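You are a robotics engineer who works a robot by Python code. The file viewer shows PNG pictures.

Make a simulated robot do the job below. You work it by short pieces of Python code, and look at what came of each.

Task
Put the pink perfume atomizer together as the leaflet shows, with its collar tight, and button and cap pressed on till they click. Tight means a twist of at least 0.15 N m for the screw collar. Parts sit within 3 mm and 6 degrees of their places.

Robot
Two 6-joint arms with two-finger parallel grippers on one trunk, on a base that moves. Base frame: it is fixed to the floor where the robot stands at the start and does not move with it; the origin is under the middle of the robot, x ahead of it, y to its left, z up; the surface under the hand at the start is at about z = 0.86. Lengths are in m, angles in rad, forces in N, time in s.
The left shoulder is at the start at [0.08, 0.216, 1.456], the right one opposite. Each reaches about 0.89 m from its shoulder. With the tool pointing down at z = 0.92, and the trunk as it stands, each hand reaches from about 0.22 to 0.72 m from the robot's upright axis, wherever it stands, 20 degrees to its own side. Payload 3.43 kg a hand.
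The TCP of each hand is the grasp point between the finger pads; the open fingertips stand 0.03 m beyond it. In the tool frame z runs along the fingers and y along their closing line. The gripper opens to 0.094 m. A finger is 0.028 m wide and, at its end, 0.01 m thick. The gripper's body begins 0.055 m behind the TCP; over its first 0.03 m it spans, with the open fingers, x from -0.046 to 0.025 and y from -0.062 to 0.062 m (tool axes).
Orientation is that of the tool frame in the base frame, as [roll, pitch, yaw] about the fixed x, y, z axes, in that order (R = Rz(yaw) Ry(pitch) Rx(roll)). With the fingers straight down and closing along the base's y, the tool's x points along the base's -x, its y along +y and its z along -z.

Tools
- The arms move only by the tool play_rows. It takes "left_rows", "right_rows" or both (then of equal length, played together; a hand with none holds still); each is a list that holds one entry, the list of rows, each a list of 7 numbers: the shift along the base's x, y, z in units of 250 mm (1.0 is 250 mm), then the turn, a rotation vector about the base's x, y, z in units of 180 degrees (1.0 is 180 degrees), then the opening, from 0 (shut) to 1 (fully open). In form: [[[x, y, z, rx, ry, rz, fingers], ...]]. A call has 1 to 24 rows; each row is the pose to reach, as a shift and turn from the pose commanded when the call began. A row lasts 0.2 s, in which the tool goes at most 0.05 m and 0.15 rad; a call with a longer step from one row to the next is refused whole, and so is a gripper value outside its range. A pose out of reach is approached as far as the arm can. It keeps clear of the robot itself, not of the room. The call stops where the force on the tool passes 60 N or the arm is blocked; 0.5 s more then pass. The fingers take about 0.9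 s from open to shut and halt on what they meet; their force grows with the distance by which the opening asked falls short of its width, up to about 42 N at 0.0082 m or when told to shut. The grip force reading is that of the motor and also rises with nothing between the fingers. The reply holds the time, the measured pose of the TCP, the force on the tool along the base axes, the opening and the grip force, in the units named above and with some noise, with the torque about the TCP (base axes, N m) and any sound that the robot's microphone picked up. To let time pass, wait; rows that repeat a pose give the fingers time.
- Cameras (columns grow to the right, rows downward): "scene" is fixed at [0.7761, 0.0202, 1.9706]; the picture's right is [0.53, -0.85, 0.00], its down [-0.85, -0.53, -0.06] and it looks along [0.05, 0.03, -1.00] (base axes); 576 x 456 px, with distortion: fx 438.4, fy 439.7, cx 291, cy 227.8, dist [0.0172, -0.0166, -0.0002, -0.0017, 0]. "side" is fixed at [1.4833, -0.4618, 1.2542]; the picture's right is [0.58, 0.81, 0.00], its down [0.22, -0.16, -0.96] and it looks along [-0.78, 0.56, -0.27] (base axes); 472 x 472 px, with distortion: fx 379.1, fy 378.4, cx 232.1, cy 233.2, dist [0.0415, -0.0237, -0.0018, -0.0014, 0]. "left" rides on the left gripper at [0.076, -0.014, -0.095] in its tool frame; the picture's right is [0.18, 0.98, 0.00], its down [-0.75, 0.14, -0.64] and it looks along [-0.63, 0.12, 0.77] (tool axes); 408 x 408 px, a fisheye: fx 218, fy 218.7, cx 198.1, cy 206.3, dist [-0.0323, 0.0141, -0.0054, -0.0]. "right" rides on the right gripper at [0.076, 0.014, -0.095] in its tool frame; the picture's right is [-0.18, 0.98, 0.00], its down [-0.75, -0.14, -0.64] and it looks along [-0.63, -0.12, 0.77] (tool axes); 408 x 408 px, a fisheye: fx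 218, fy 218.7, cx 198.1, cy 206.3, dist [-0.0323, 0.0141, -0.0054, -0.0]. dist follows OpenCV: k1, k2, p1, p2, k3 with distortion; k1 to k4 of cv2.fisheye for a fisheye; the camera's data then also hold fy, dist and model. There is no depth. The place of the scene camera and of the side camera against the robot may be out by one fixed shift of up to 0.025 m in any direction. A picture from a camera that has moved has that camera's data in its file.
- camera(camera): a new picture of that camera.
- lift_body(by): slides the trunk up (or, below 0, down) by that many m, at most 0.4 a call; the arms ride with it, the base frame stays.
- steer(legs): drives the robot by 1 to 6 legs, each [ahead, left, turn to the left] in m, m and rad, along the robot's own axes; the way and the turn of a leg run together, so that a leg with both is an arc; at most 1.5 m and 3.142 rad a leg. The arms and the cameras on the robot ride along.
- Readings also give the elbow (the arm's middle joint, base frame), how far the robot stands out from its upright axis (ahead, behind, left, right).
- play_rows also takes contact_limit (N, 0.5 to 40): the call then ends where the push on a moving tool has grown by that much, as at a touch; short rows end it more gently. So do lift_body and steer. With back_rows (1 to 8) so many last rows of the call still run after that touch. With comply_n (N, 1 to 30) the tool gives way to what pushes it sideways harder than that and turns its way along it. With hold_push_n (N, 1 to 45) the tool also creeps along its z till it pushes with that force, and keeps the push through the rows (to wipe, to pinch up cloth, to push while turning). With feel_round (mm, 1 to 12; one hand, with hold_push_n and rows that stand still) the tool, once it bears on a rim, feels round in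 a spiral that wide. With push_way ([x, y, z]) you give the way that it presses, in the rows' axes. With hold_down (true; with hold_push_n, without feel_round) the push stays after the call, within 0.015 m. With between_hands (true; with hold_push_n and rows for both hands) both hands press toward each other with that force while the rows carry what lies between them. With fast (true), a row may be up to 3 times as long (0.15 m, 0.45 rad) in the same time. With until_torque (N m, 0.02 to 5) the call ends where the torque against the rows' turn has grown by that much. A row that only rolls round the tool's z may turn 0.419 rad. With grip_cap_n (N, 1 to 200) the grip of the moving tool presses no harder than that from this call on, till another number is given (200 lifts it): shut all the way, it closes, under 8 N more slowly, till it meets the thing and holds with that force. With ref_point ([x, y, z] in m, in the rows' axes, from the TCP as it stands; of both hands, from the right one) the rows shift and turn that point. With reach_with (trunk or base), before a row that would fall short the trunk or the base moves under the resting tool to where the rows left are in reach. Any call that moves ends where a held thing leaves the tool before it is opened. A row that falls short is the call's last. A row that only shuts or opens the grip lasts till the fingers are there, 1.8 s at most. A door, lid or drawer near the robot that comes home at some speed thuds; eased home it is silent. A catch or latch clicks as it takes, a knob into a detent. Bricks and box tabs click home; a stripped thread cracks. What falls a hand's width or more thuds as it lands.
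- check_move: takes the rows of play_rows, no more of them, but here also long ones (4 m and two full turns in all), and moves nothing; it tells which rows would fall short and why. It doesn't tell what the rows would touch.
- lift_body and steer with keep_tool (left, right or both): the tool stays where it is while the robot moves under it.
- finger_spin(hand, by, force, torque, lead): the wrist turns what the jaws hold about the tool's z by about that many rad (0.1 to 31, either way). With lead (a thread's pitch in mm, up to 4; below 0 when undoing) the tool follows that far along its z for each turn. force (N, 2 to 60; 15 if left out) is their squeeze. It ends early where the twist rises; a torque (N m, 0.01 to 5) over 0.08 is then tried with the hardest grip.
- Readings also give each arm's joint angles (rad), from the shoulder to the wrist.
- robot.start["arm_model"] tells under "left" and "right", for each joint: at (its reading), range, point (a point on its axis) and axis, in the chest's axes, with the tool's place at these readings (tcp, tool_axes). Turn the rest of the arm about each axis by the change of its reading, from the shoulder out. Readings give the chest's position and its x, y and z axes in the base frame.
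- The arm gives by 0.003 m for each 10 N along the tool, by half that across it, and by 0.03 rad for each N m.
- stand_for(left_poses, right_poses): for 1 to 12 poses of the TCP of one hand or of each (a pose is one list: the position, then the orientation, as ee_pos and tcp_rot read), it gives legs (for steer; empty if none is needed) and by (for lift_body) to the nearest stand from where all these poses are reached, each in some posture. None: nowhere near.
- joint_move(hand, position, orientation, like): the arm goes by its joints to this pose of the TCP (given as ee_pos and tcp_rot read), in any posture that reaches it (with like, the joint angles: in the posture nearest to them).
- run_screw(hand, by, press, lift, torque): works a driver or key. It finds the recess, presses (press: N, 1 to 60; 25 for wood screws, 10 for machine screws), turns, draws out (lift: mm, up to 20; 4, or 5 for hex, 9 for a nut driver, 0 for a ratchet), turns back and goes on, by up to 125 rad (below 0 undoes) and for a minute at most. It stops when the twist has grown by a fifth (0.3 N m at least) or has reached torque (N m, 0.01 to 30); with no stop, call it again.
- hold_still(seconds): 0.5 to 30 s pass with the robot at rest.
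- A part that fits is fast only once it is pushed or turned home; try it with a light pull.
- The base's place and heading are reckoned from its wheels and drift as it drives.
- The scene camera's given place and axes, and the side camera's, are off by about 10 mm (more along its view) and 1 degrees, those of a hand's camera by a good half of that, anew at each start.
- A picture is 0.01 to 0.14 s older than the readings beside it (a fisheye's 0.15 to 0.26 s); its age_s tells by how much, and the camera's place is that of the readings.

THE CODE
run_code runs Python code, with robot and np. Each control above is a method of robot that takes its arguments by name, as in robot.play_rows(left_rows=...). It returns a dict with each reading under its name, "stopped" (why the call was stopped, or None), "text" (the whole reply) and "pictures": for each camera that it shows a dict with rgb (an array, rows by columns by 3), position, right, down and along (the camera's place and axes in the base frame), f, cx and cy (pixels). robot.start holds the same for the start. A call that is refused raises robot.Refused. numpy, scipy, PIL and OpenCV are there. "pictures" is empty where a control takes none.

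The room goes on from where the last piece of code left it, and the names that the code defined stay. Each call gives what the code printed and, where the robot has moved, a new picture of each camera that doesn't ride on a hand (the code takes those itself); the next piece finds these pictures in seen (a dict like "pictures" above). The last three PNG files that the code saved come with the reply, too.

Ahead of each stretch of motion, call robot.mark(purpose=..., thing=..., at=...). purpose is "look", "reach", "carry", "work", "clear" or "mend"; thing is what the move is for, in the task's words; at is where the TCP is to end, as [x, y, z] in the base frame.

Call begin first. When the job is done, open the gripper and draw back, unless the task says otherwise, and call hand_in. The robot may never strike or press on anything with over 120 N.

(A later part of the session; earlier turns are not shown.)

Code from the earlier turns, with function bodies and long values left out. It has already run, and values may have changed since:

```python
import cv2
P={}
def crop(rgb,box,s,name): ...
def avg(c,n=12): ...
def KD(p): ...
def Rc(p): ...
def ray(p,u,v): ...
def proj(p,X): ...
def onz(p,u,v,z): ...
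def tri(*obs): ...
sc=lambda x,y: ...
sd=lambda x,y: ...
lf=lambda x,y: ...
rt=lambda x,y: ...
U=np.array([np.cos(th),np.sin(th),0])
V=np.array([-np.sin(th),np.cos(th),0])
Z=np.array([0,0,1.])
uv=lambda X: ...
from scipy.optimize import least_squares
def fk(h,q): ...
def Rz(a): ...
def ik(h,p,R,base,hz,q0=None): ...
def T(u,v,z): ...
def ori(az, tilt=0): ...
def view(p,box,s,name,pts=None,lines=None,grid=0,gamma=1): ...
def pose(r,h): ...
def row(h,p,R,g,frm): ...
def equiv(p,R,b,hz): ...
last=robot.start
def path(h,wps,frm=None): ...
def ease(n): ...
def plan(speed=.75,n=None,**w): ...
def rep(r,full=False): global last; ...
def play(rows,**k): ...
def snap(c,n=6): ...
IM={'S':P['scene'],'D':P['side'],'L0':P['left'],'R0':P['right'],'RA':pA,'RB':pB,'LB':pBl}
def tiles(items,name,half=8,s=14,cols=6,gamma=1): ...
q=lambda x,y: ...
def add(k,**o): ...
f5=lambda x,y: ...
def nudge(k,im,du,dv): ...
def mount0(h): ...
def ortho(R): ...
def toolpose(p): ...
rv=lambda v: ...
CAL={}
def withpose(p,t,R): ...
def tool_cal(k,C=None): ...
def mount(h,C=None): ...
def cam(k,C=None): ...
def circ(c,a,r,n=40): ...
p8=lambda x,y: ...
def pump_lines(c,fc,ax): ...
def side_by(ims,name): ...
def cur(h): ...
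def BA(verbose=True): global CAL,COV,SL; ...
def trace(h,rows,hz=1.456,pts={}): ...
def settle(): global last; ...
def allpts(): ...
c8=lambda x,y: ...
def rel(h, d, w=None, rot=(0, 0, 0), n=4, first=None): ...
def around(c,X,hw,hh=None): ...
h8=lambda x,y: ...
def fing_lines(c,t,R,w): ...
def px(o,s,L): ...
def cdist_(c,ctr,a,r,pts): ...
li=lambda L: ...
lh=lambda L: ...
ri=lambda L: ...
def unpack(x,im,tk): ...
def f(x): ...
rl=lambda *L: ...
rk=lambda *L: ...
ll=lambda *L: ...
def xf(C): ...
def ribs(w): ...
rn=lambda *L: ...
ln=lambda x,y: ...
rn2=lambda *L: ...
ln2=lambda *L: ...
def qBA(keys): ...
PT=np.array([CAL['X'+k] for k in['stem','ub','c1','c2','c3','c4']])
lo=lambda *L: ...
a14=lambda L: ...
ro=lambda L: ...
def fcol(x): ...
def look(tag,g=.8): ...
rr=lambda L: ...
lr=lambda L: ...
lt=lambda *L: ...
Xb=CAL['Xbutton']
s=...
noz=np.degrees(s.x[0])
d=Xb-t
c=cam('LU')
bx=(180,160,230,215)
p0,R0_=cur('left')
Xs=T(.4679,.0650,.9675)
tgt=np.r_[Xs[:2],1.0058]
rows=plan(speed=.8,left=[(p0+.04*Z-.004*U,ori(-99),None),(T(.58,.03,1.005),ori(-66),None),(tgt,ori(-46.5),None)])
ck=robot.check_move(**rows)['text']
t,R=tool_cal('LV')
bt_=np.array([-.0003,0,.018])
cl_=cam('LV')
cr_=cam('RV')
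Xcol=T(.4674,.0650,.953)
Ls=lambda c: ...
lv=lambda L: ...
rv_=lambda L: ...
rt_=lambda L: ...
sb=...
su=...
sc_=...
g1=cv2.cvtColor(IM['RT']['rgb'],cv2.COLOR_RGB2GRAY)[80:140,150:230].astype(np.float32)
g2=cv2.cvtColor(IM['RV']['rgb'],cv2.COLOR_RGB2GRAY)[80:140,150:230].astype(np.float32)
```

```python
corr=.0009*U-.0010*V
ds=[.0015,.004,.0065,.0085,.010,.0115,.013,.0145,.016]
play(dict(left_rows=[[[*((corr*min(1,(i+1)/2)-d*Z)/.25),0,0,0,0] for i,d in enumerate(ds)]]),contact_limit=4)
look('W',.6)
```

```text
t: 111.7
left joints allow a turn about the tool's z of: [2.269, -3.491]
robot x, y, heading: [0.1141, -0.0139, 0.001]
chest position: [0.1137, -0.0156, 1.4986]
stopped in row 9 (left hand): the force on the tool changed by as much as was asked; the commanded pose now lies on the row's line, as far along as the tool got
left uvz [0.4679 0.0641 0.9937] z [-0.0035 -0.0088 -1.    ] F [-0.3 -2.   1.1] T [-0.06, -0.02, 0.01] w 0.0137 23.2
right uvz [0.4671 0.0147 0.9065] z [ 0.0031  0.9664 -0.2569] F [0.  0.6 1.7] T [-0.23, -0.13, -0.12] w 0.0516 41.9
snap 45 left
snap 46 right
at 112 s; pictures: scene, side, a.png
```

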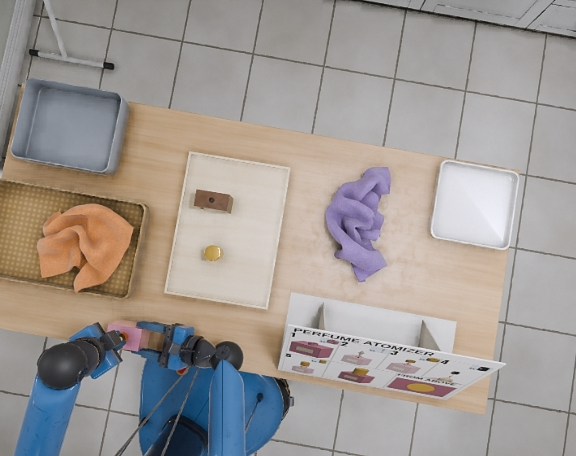

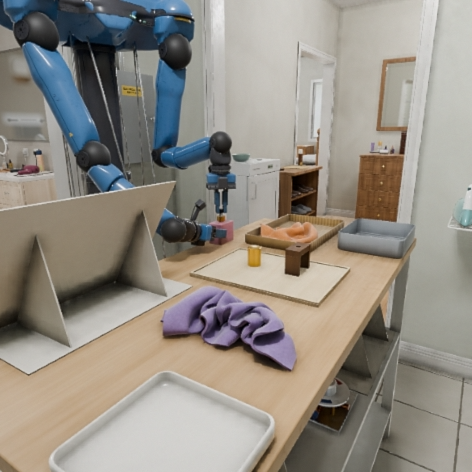

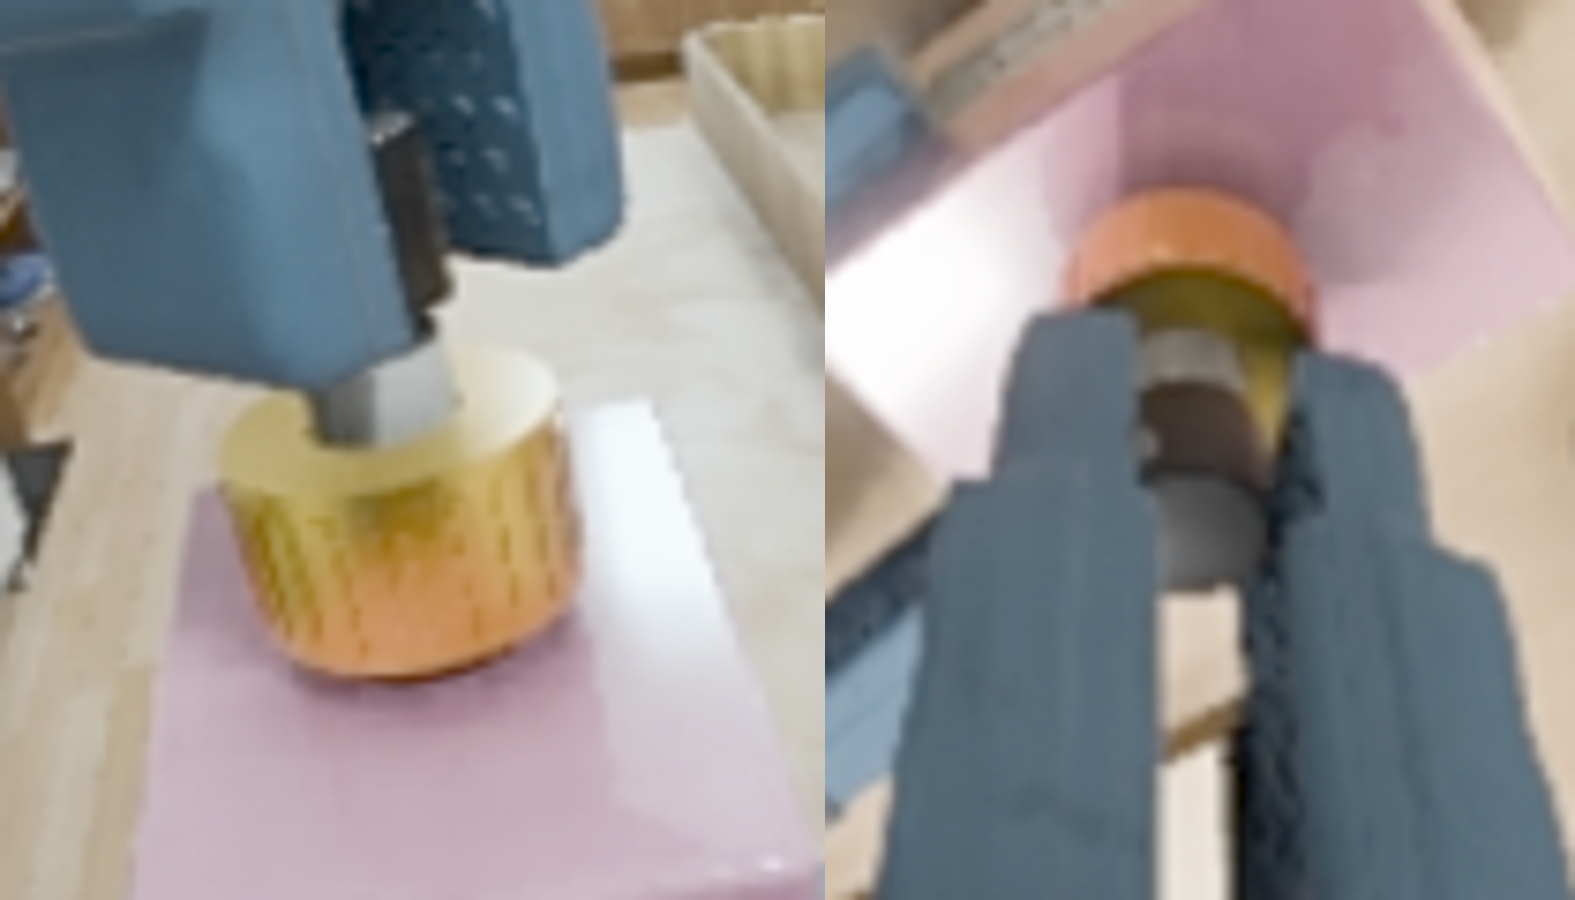

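```python
p0=pose(last,'left')[0]
robot.mark(purpose='work',thing='button',at=(p0-.002*Z).tolist())
r=play(dict(left_rows=[[[0,0,-d/.25,0,0,0,0] for d in(.0012,.0024,.0036,.0048,.006,.006)]]),contact_limit=25)
print([k for k in r if 'sound' in k or 'heard' in k])
look('X',.6)
```

```text
t: 113.0
left joints allow a turn about the tool's z of: [2.269, -3.491]
robot x, y, heading: [0.1141, -0.0139, 0.001]
chest position: [0.1134, -0.0167, 1.4978]
heard: snap
left uvz [0.4671 0.0638 0.9928] z [-0.0035 -0.0088 -1.    ] F [-4.7 -2.  14.2] T [-0.07, 0.09, 0.0] w 0.0137 23.5
right uvz [0.467  0.0148 0.9065] z [ 0.0051  0.9664 -0.2569] F [4.1 0.8 0.8] T [-0.01, -0.04, -0.05] w 0.0516 42.0
['heard']
snap 47 left
snap 48 right
at 113 s; pictures: scene, side, a.png
```

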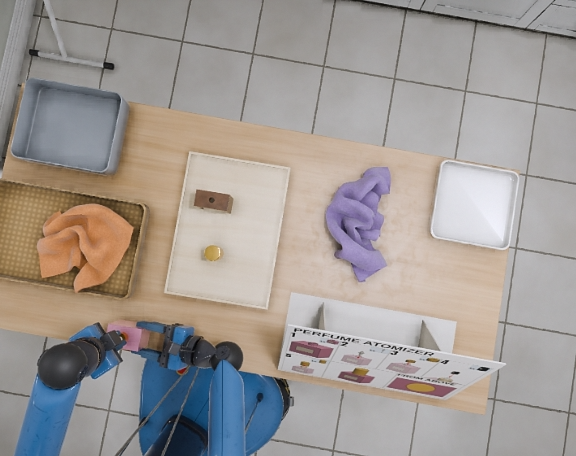

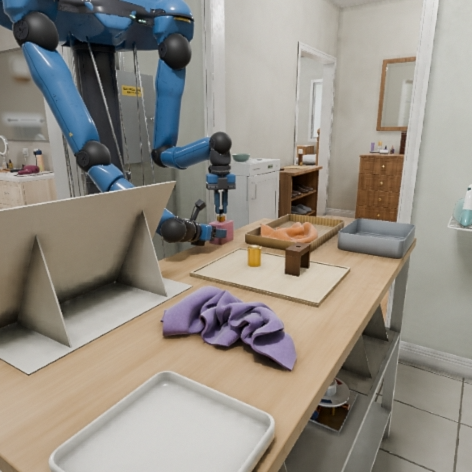

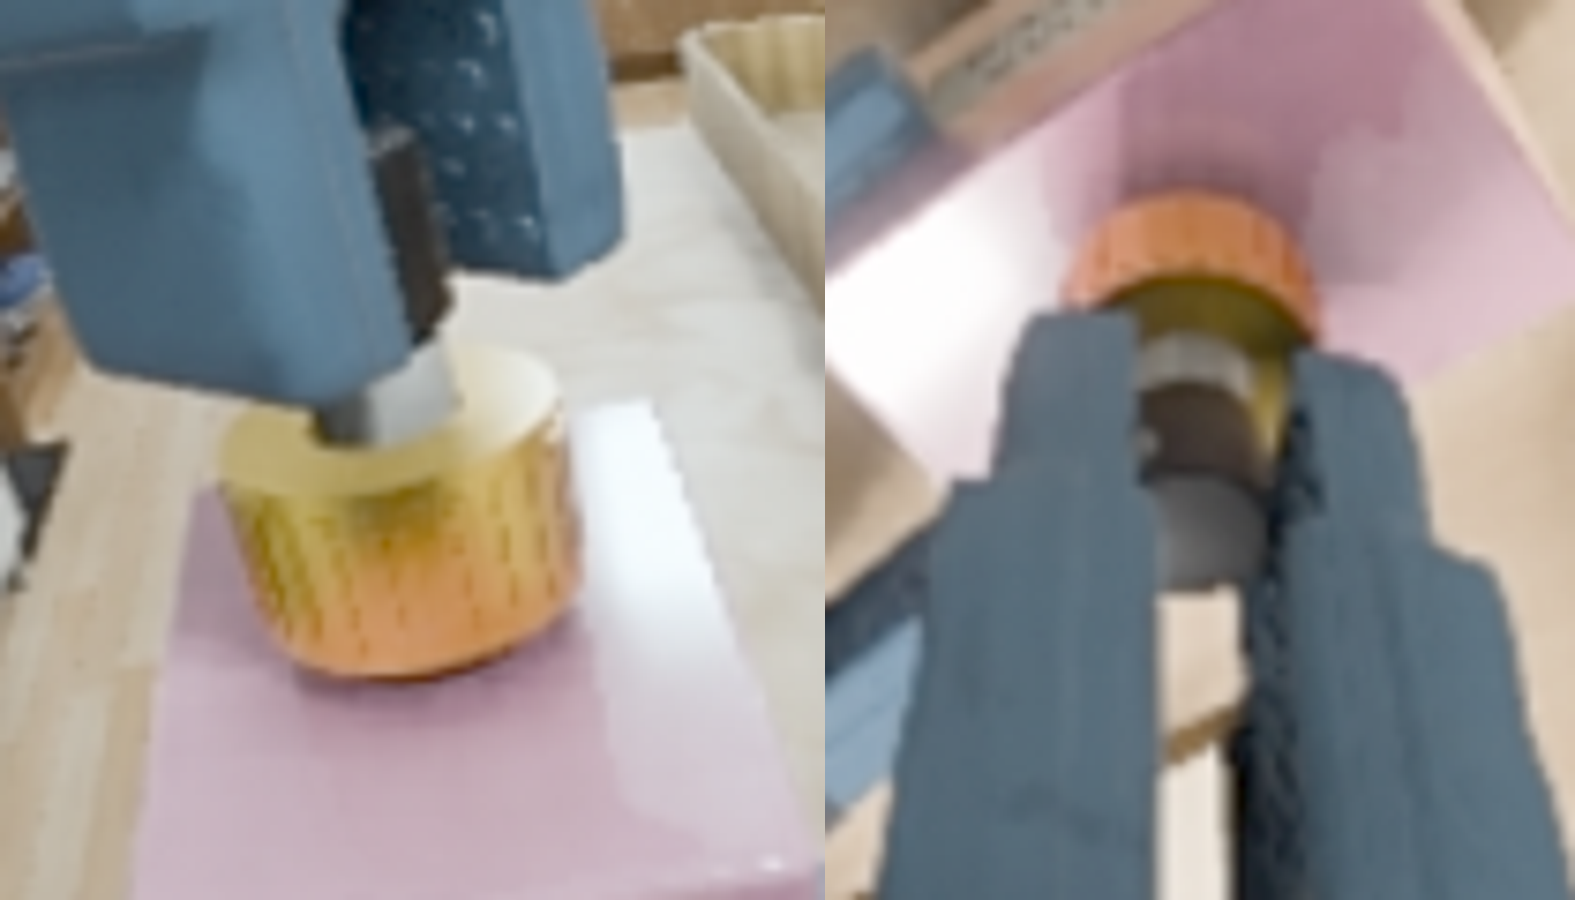

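```python
r=play(dict(left_rows=[[[0,0,d/.25,0,0,0,0] for d in(.003,.0055,.0066,.0066,.0066)]]))
print(r.get('left_mean force'),r.get('right_mean force'))
look('Y',.6)
```

```text
t: 114.1
left joints allow a turn about the tool's z of: [2.269, -3.491]
robot x, y, heading: [0.1141, -0.0138, 0.001]
chest position: [0.1148, -0.0145, 1.4977]
left uvz [0.4684 0.0655 0.993 ] z [-0.0035 -0.0074 -1.    ] F [ 0.3 -2.2 -4.3] T [0.0, -0.02, -0.02] w 0.0137 23.5
right uvz [0.4674 0.016  0.9063] z [ 0.004   0.9662 -0.2578] F [-0.7  2.7  2.6] T [-0.01, -0.03, -0.02] w 0.0516 41.8
[1.14, -2.37, -5.06] [-0.68, 1.86, 1.84]
snap 49 left
snap 50 right
at 114 s; pictures: scene, side, a.png
```

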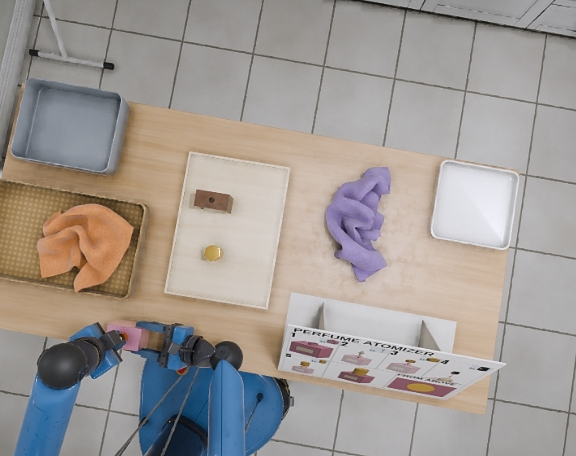

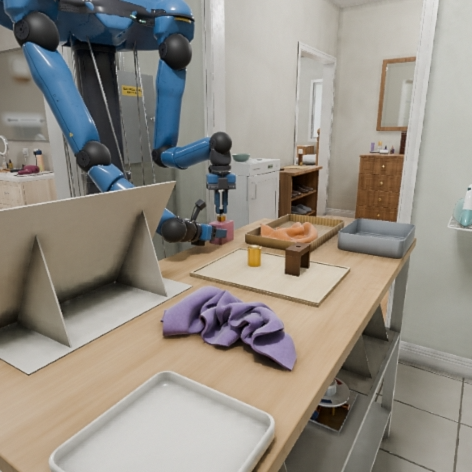

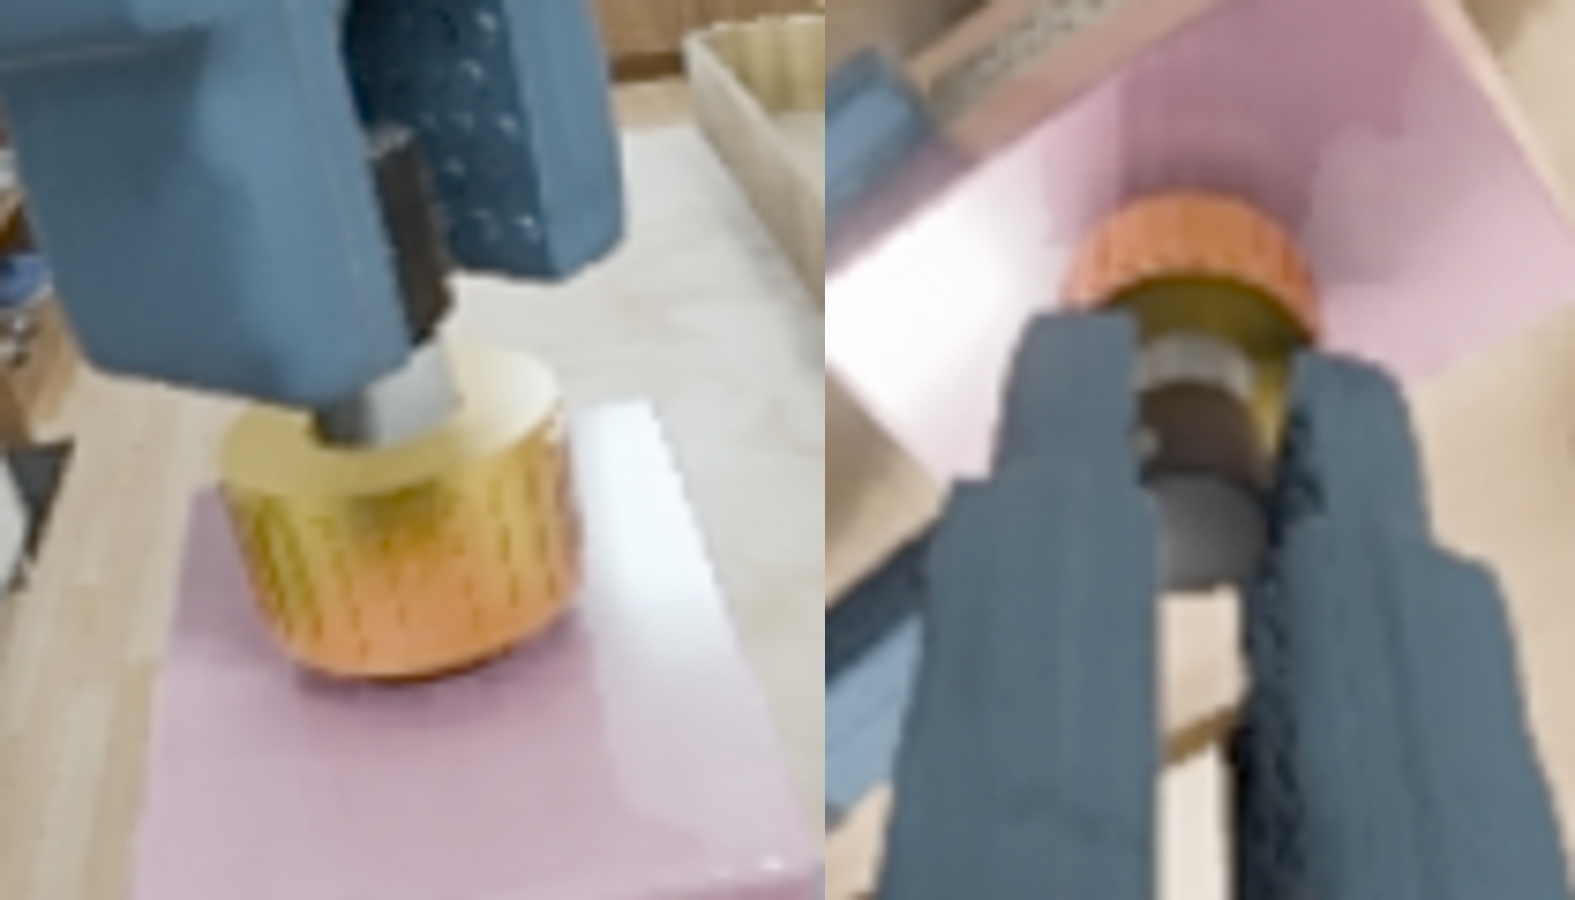

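```python
p0=pose(last,'left')[0]
robot.mark(purpose='clear',thing='button',at=(p0+.02*Z).tolist())
play(dict(left_rows=[[[0,0,0,0,0,0,.03/.094]]]))
Xk=CAL['Xcaptop']; p0,R0_=cur('left')
rows=plan(speed=.7,left=[(np.r_[p0[:2],1.016],ori(-46.5),.036),(T(.60,-.035,1.005),ori(-46.5),.05),(np.r_[Xk[:2],.962],ori(-46.5),.056)])
ck=robot.check_move(**rows)['text']; print(len(rows['left_rows'][0]),ck); assert 'every row' in ck
tr=np.array([uv(p0+.25*np.array(r[:3])) for r in rows['left_rows'][0]]); print(tr)
assert tr[1,2]>1.011 and tr[0,0]<.471
robot.mark(purpose='reach',thing='cap',at=[float(Xk[0]),float(Xk[1]),.9075])
play(rows); settle()
IM['LZ']=snap('left'); IM['RZ']=snap('right'); c=cam('LZ')
bx=(160,115,250,215)
side_by([view(c,bx,9,None,lines=[proj(c,circ(Xk-d*Z,Z,.0185)) for d in(0,.054)],gamma=.8),view(c,bx,9,None,gamma=.8)],'a.png')
view(cam('RZ'),(150,45,225,140),11,'b.png')
```

```text
t: 115.3
left joints allow a turn about the tool's z of: [2.269, -3.491]
robot x, y, heading: [0.1141, -0.0138, 0.001]
chest position: [0.1144, -0.0143, 1.4978]
left uvz [0.4684 0.0657 0.9927] z [-0.0006 -0.0061 -1.    ] F [ 0.4 -0.3  0. ] T [0.03, 0.02, 0.02] w 0.0299 0.1
right uvz [0.4673 0.0159 0.9062] z [ 0.0032  0.9662 -0.2578] F [-0.1  2.5  2.7] T [0.1, -0.1, -0.02] w 0.0516 41.9
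11 every row is in reach
[[ 0.468   0.0659  1.0055]
 [ 0.4808  0.056   1.0153]
 [ 0.5072  0.0357  1.0136]
 [ 0.5337  0.0154  1.0117]
 [ 0.5601 -0.0048  1.0095]
 [ 0.5866 -0.0249  1.0068]
 [ 0.613  -0.0447  1.0023]
 [ 0.6387 -0.0638  0.9928]
 [ 0.6634 -0.0821  0.9799]
 [ 0.6827 -0.0963  0.9681]
 [ 0.6923 -0.1033  0.962 ]]
t: 117.9
left joints allow a turn about the tool's z of: [2.618, -3.316]
robot x, y, heading: [0.1141, -0.0139, 0.001]
chest position: [0.1147, -0.0146, 1.4978]
left uvz [ 0.6933 -0.1045  0.9656] z [-0.0002  0.0025 -1.    ] F [ 0.2 -0.1 -0.5] T [-0.02, -0.02, -0.02] w 0.0549 0.1
right uvz [0.4672 0.0156 0.9062] z [ 0.0032  0.9662 -0.2578] F [-0.7  1.6  2. ] T [0.17, -0.1, -0.04] w 0.0516 41.6
snap 51 left
snap 52 right
at 118 s; pictures: scene, side, a.png, b.png
```

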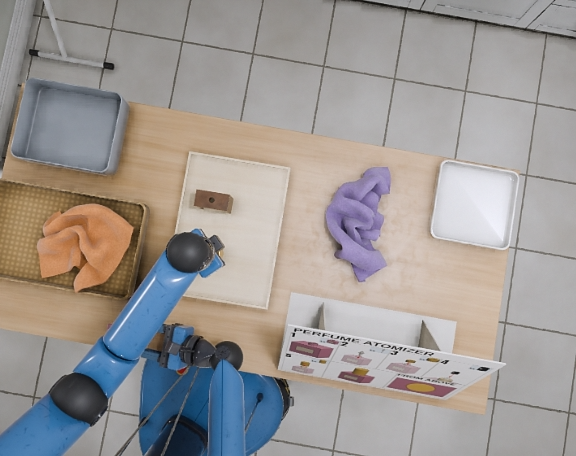

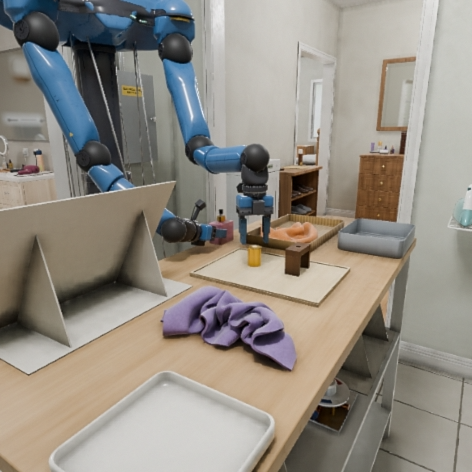

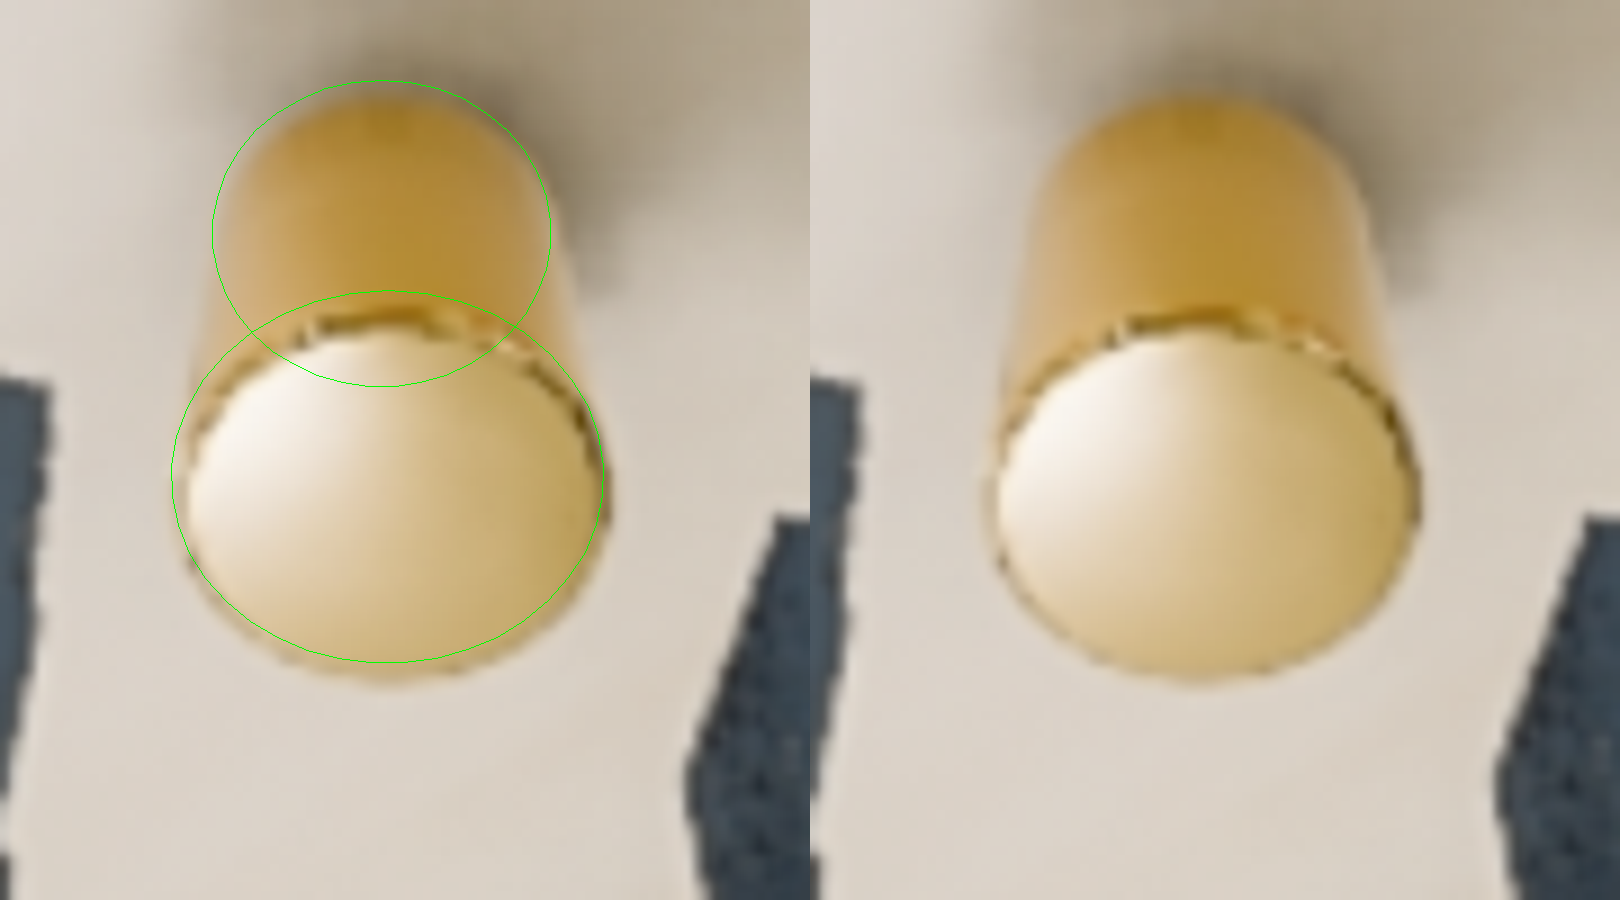

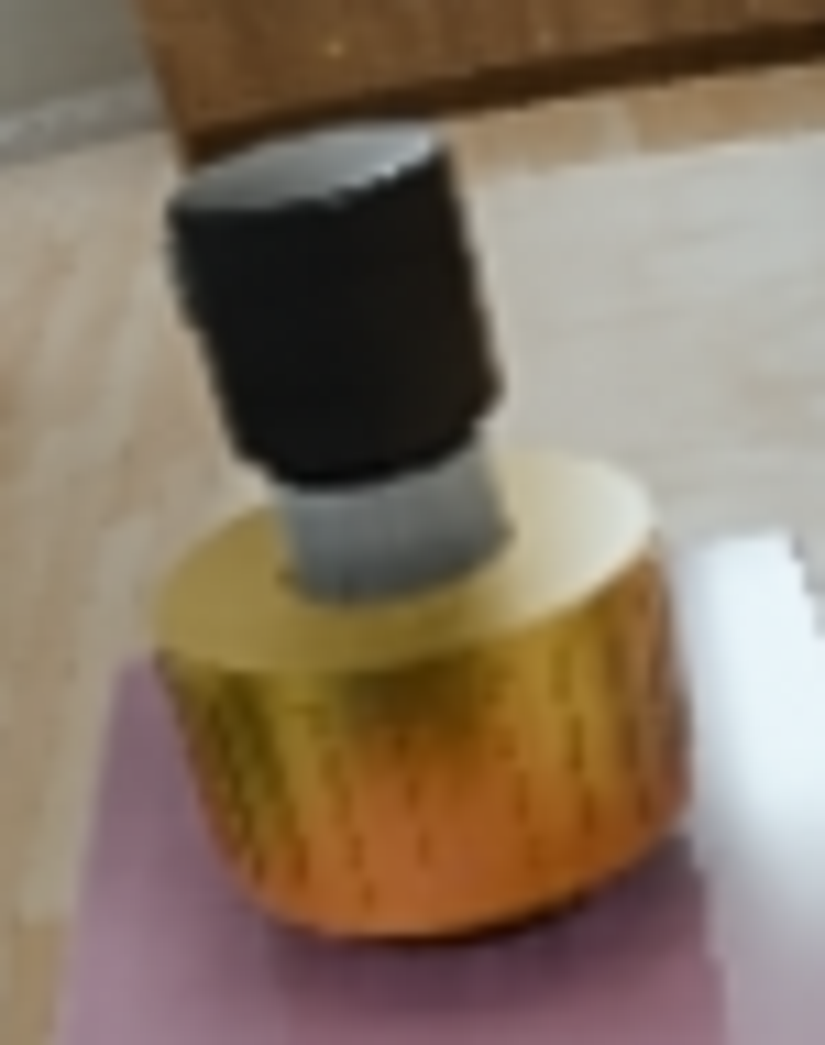

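```python
lz=lambda L:px((160,115),9,np.array(L)-[810,0]); t,R=tool_cal('LZ')
s=least_squares(lambda x:np.r_[cdist_(c,np.r_[x[:2],Xk[2]-.0007],Z,x[2],lz([(984,500),(1200,687),(1423,500),(1200,305),(1050,632),(1360,627)])),cdist_(c,np.r_[x[:2],x[3]],Z,x[2],lz([(1200,95),(1070,145),(1330,145)]))],np.r_[Xk[:2],.0187,.8665],x_scale=.001)
print(s.x,s.fun.round(1)); d=np.r_[s.x[:2],.9075]-t; print(uv(d)); capR=s.x[2]
play(rel('left',d[2]*Z,w=.05,n=5,first=np.r_[d[:2],0]))
assert last['stopped'] is None
play(dict(left_rows=[[[0,0,0,0,0,0,0]]]),grip_cap_n=30)
IM['La']=snap('left'); t,R=tool_cal('La'); kt_=R.T@(np.r_[s.x[:2],Xk[2]]-t); print(kt_)
view(IM['La'],(140,140,270,270),7,'a.png',lines=[proj(withpose(P['left'],*mount('left')),circ(kt_+d*Z,Z,capR)) for d in(0,.054)],gamma=.7)
```

```text
[0.6824 0.166  0.0191 0.866 ] [-0.1  0.3 -0.2  0.1  0.  -0.1 -0.1 -0.1  0.3]
[ 0.0019 -0.0005 -0.0582]
t: 120.0
left joints allow a turn about the tool's z of: [2.618, -3.316]
robot x, y, heading: [0.1141, -0.0139, 0.001]
chest position: [0.1145, -0.0146, 1.4978]
left uvz [ 0.694  -0.1048  0.906 ] z [-0.001   0.0019 -1.    ] F [0.8 0.  0.1] T [-0.02, 0.0, 0.03] w 0.0509 0.0
right uvz [0.4672 0.0155 0.9062] z [ 0.0032  0.9662 -0.2578] F [0.9 1.1 1.1] T [0.02, -0.02, 0.03] w 0.0516 41.5
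t: 121.7
left joints allow a turn about the tool's z of: [2.618, -3.316]
robot x, y, heading: [0.1141, -0.0139, 0.001]
chest position: [0.1145, -0.0146, 1.4978]
left uvz [ 0.694  -0.1046  0.906 ] z [ 0.0054  0.0024 -1.    ] F [-0.  -0.1  0.4] T [-0.03, -0.01, 0.0] w 0.0371 24.9
right uvz [0.4672 0.0155 0.9062] z [ 0.0052  0.9662 -0.2578] F [-0.4  1.5  1.1] T [-0.06, 0.02, 0.05] w 0.0516 42.1
snap 53 left
[-0.0009  0.0008 -0.0135]
at 122 s; pictures: scene, side, a.png
```

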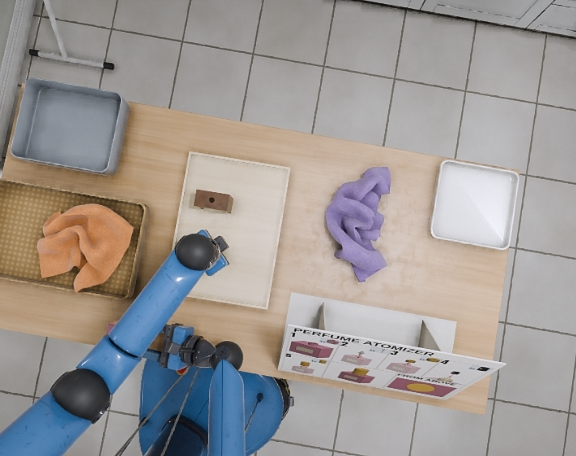

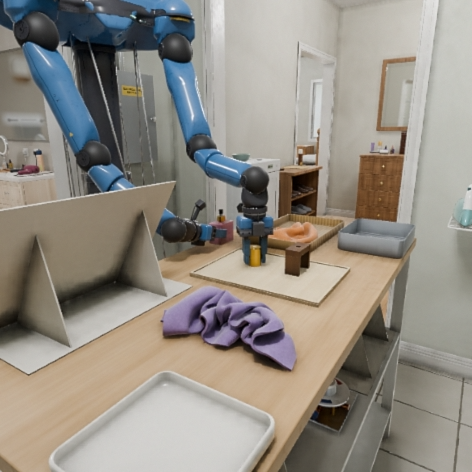

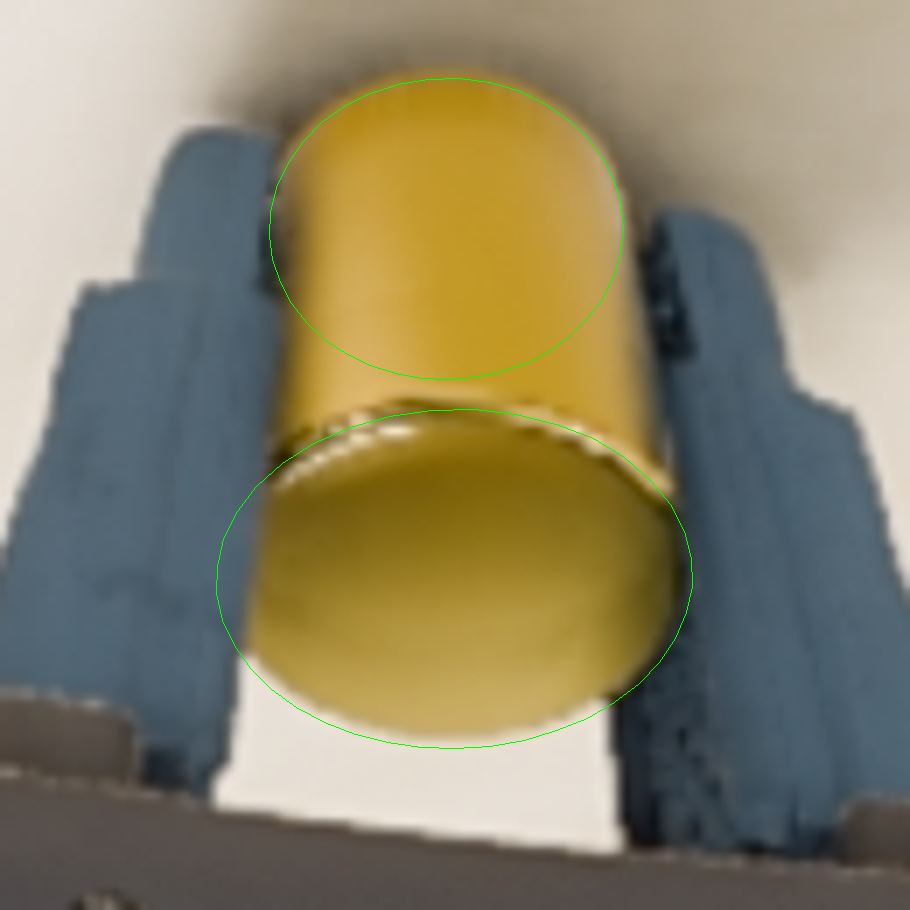

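```python
p0,R0_=cur('left'); Xcol=T(.4675,.0652,.953); tgt=np.r_[Xcol[:2],1.023]
rows=plan(speed=.7,left=[(p0+.05*Z+T(-.006,.004,0),R0_,None),(T(.55,.005,1.021),ori(-46.5),None),(tgt,ori(-46.5),None)])
ck=robot.check_move(**rows)['text']; print(len(rows['left_rows'][0]),ck); assert 'every row' in ck
robot.mark(purpose='carry',thing='cap',at=(tgt-.048*Z).tolist())
play(rows); settle()
IM['Lb']=snap('left'); IM['Rb']=snap('right')
t,R=tool_cal('Lb'); kb_=np.array([0,0,.0405]); cl_=cam('Lb'); cr_=cam('Rb')
Ls=lambda c:[proj(c,circ(t+R@(kb_-d*Z),Z,.019)) for d in(0,.054)]+[proj(c,circ(Xcol-d*Z,Z,.0139)) for d in(0,.017)]
side_by([view(cl_,(170,120,240,200),11,None,lines=Ls(cl_),gamma=.8),view(cl_,(170,120,240,200),11,None,gamma=.8)],'a.png')
side_by([view(cr_,(120,0,230,140),7,None,lines=Ls(cr_),gamma=.7),view(cr_,(120,0,230,140),7,None,gamma=.7)],'b.png')
```

```text
12 every row is in reach
t: 124.5
left joints allow a turn about the tool's z of: [2.269, -3.491]
robot x, y, heading: [0.1141, -0.0139, 0.001]
chest position: [0.1143, -0.0148, 1.4978]
left uvz [0.4668 0.0649 1.0218] z [-0.0004 -0.0004 -1.    ] F [ 0.5 -0.4 -0.1] T [0.01, 0.0, 0.0] w 0.0371 24.8
right uvz [0.4679 0.0151 0.9062] z [ 0.0052  0.9662 -0.2578] F [ 2.3 -0.2  0.9] T [-0.15, -0.03, 0.03] w 0.0516 41.7
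snap 54 left
snap 55 right
at 125 s; pictures: scene, side, a.png, b.png
```

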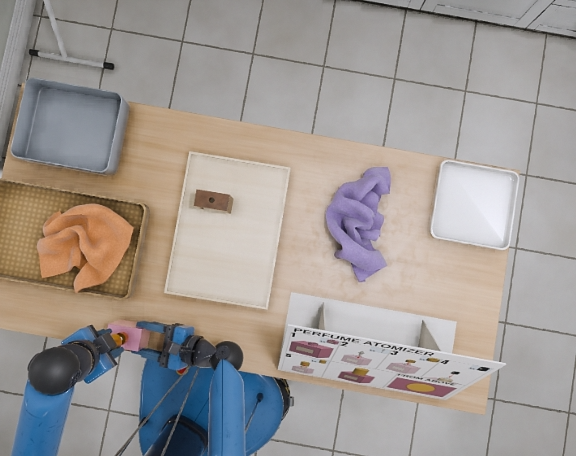

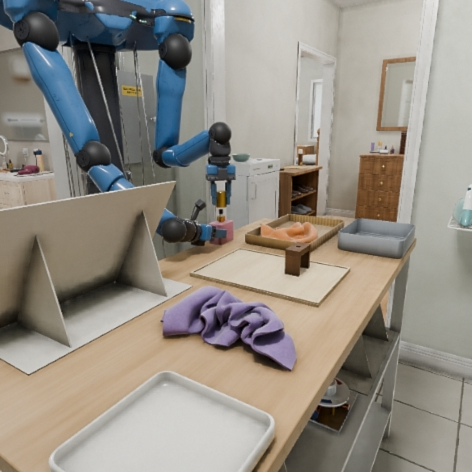

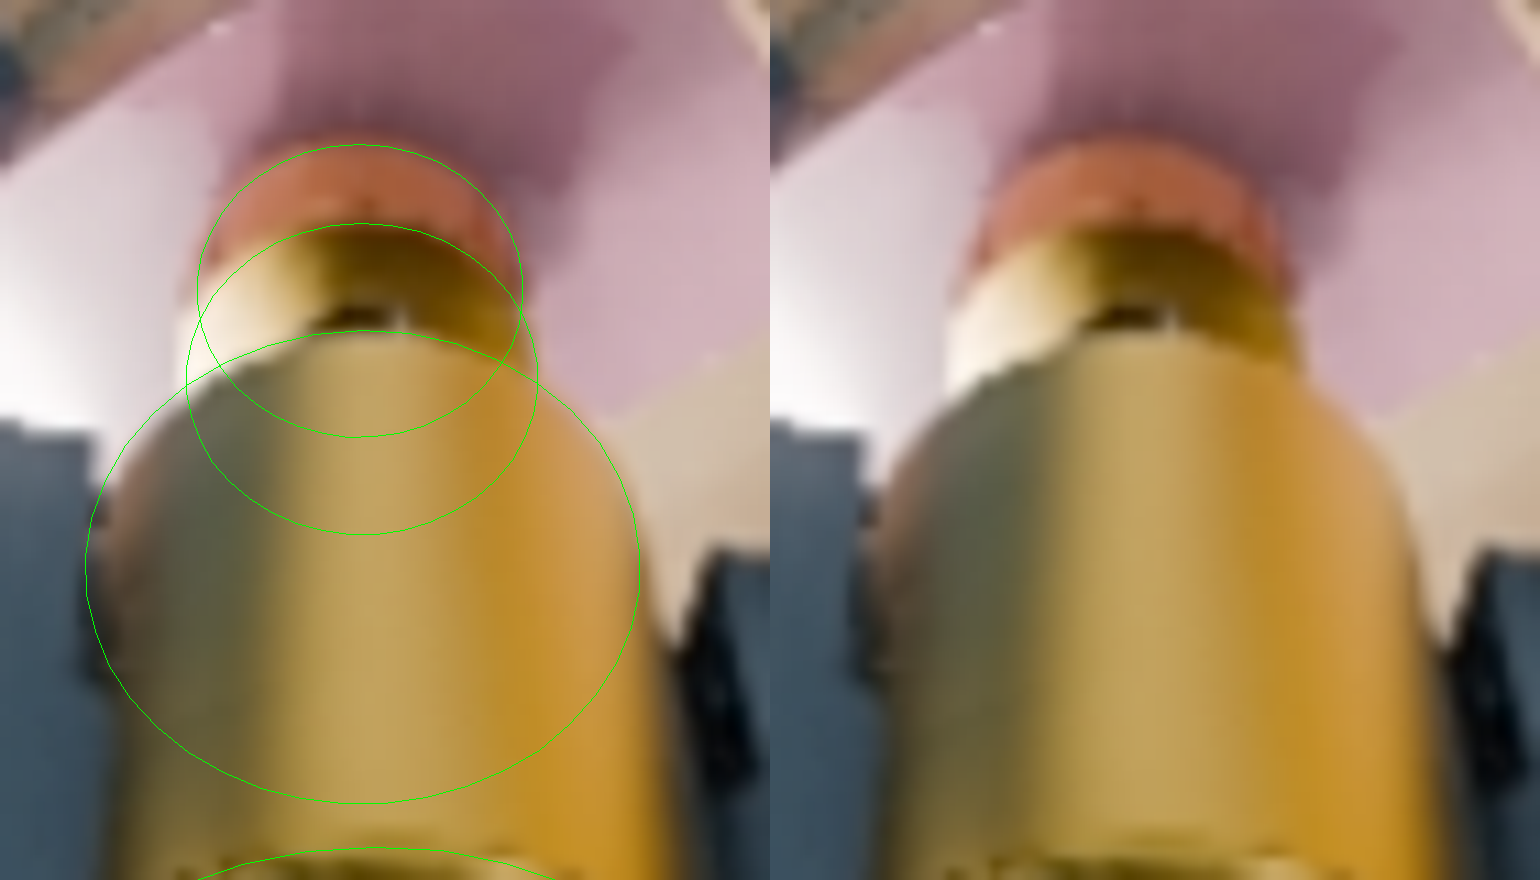

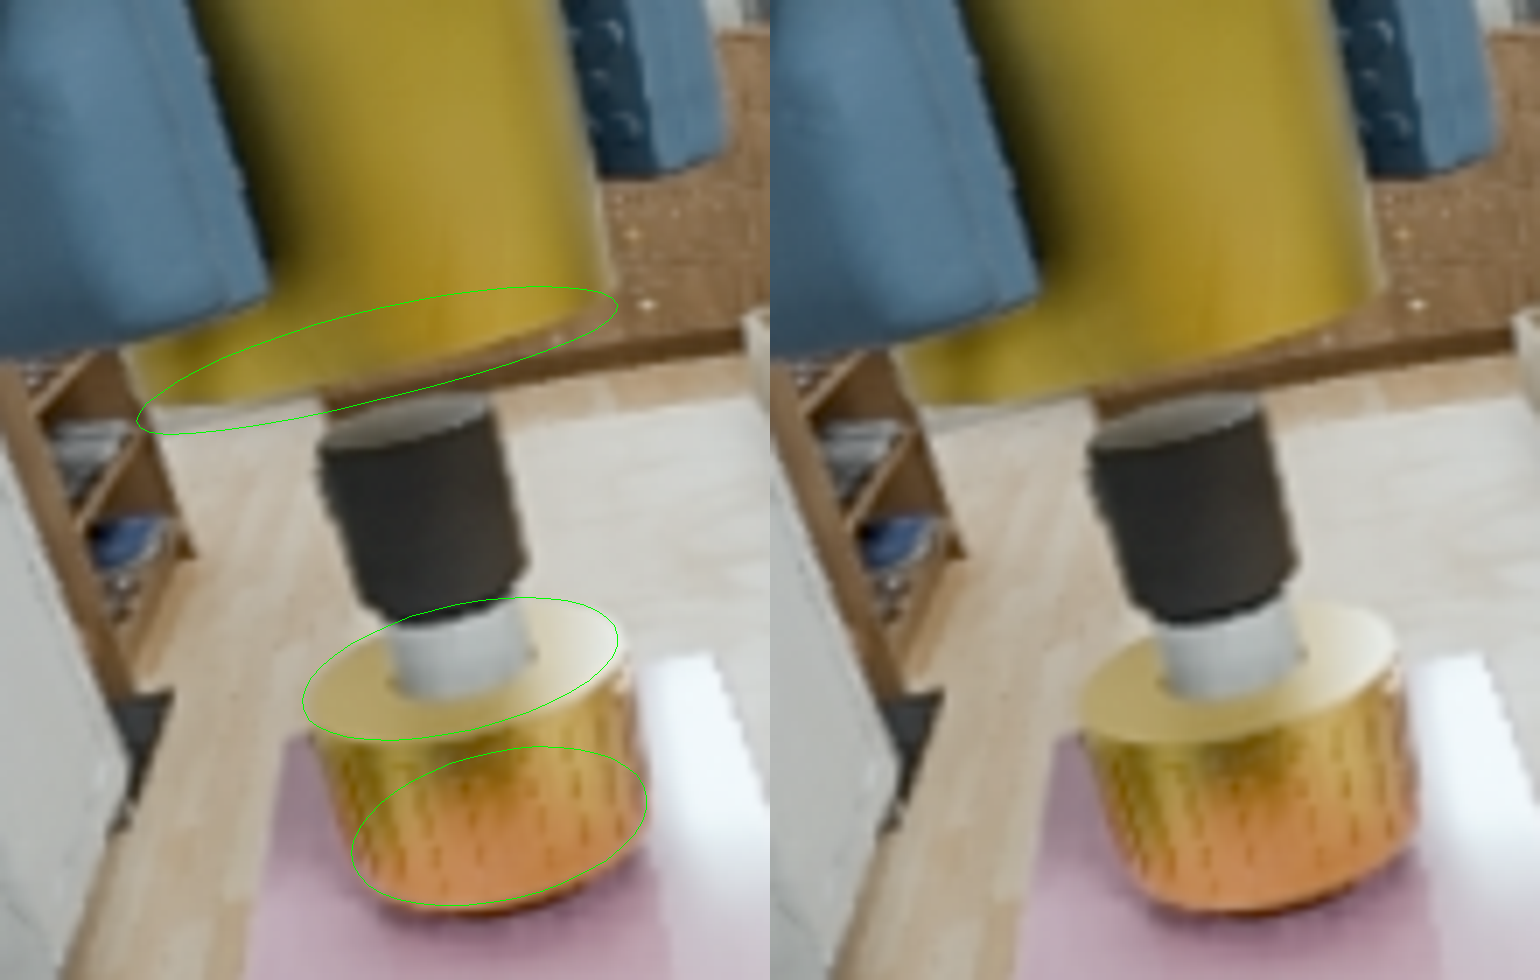

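```python
lb=lambda L:px((170,120),11,np.array(L)-[770,0]); rb=lambda L:px((120,0),7,np.array(L)-[770,0])
sk=least_squares(lambda x:np.r_[cdist_(cl_,x[:3],Z,x[3],lb([(1135,330),(1000,372),(910,455),(880,510),(1270,360),(1360,432),(1405,510)])),cdist_(cr_,x[:3],Z,x[3],rb([(912,393),(950,405),(1040,394),(1150,371),(1270,336),(1350,305),(1385,277)])),(x[3]-.019)/.0003],np.r_[T(.467,.065,.982),.019],x_scale=.001)
sc_=least_squares(lambda x:np.r_[cdist_(cl_,x[:3],Z,.0139,lb([(1125,224),(1010,258),(950,350),(1245,262),(1305,365)])),cdist_(cl_,x[:3]-.017*Z,Z,.0139,lb([(1125,137),(1010,180),(1240,178)])),cdist_(cr_,x[:3],Z,.0139,rb([(1079,703),(1115,733),(1190,741),(1290,720),(1370,682),(1396,640),(1330,601),(1130,648)])),cdist_(cr_,x[:3]-.017*Z,Z,.0139,rb([(1160,893),(1240,910),(1340,890),(1410,840)]))],Xcol,x_scale=.001)
print('cap',uv(sk.x[:3]),sk.x[3],sk.fun.round(1)); print('collar',uv(sc_.x),sc_.fun.round(1)); print('by kinematics',uv(t+R@kb_))
view(cl_,(140,140,270,270),7,'a.png',lines=[proj(cl_,circ(sk.x[:3]+d*Z,Z,.019)) for d in(0,.053)],gamma=.7)
```

```text
cap [0.4675 0.066  0.9851] 0.01891638017828705 [ 0.9  0.3 -0.2 -0.1  0.4 -0.5 -0.8 -0.9 -0.2 -0.   0.1 -0.2 -0.5  0.4 -0.3]
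collar [0.4678 0.0651 0.9526] [ 0.1  0.8  1.  -0.2 -0.3  0.8  1.   0.4 -0.3 -0.9 -0.3 -0.2  0.2  0.5  0.3 -0.4 -0.8  0.1  0.5  0.3]
by kinematics [0.4673 0.0651 0.9832]
at 125 s; pictures: a.png
```

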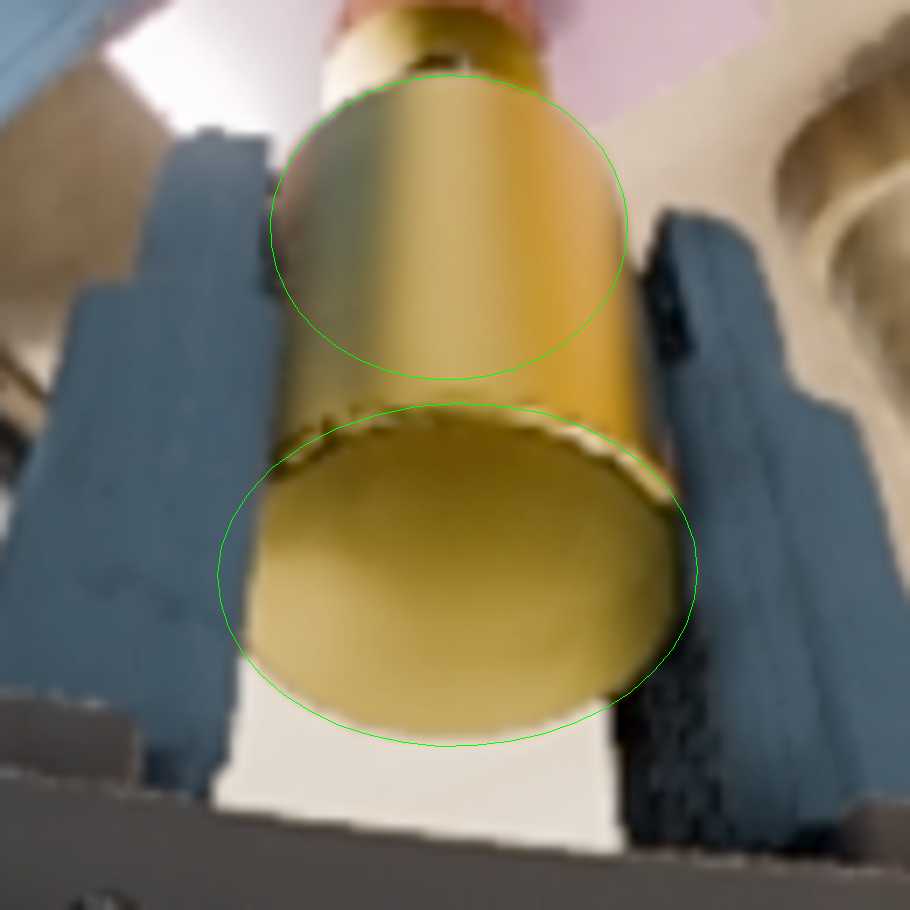

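```python
corr=.0003*U-.0007*V
ds=[.003,.008,.013,.018,.023,.027,.030,.033,.036,.039,.042,.045,.0475,.050,.052,.054,.056]
play(dict(left_rows=[[[*((corr*min(1,(i+1)/2)-d*Z)/.25),0,0,0,0] for i,d in enumerate(ds)]]),contact_limit=4)
look('c',.7)
```

```text
t: 128.9
left joints allow a turn about the tool's z of: [2.269, -3.491]
robot x, y, heading: [0.1141, -0.0139, 0.001]
chest position: [0.1147, -0.0148, 1.4978]
stopped in row 17 (left hand): the force on the tool changed by as much as was asked; the commanded pose now lies on the row's line, as far along as the tool got
left uvz [0.4677 0.0653 0.9711] z [-0.0004 -0.0004 -1.    ] F [-0.1  0.   0.8] T [0.02, 0.02, -0.02] w 0.0371 24.7
right uvz [0.4682 0.015  0.9062] z [ 0.0051  0.9664 -0.2569] F [ 2.  -0.6  1.2] T [-0.07, -0.07, -0.16] w 0.0516 41.7
snap 56 left
snap 57 right
at 129 s; pictures: scene, side, a.png
```

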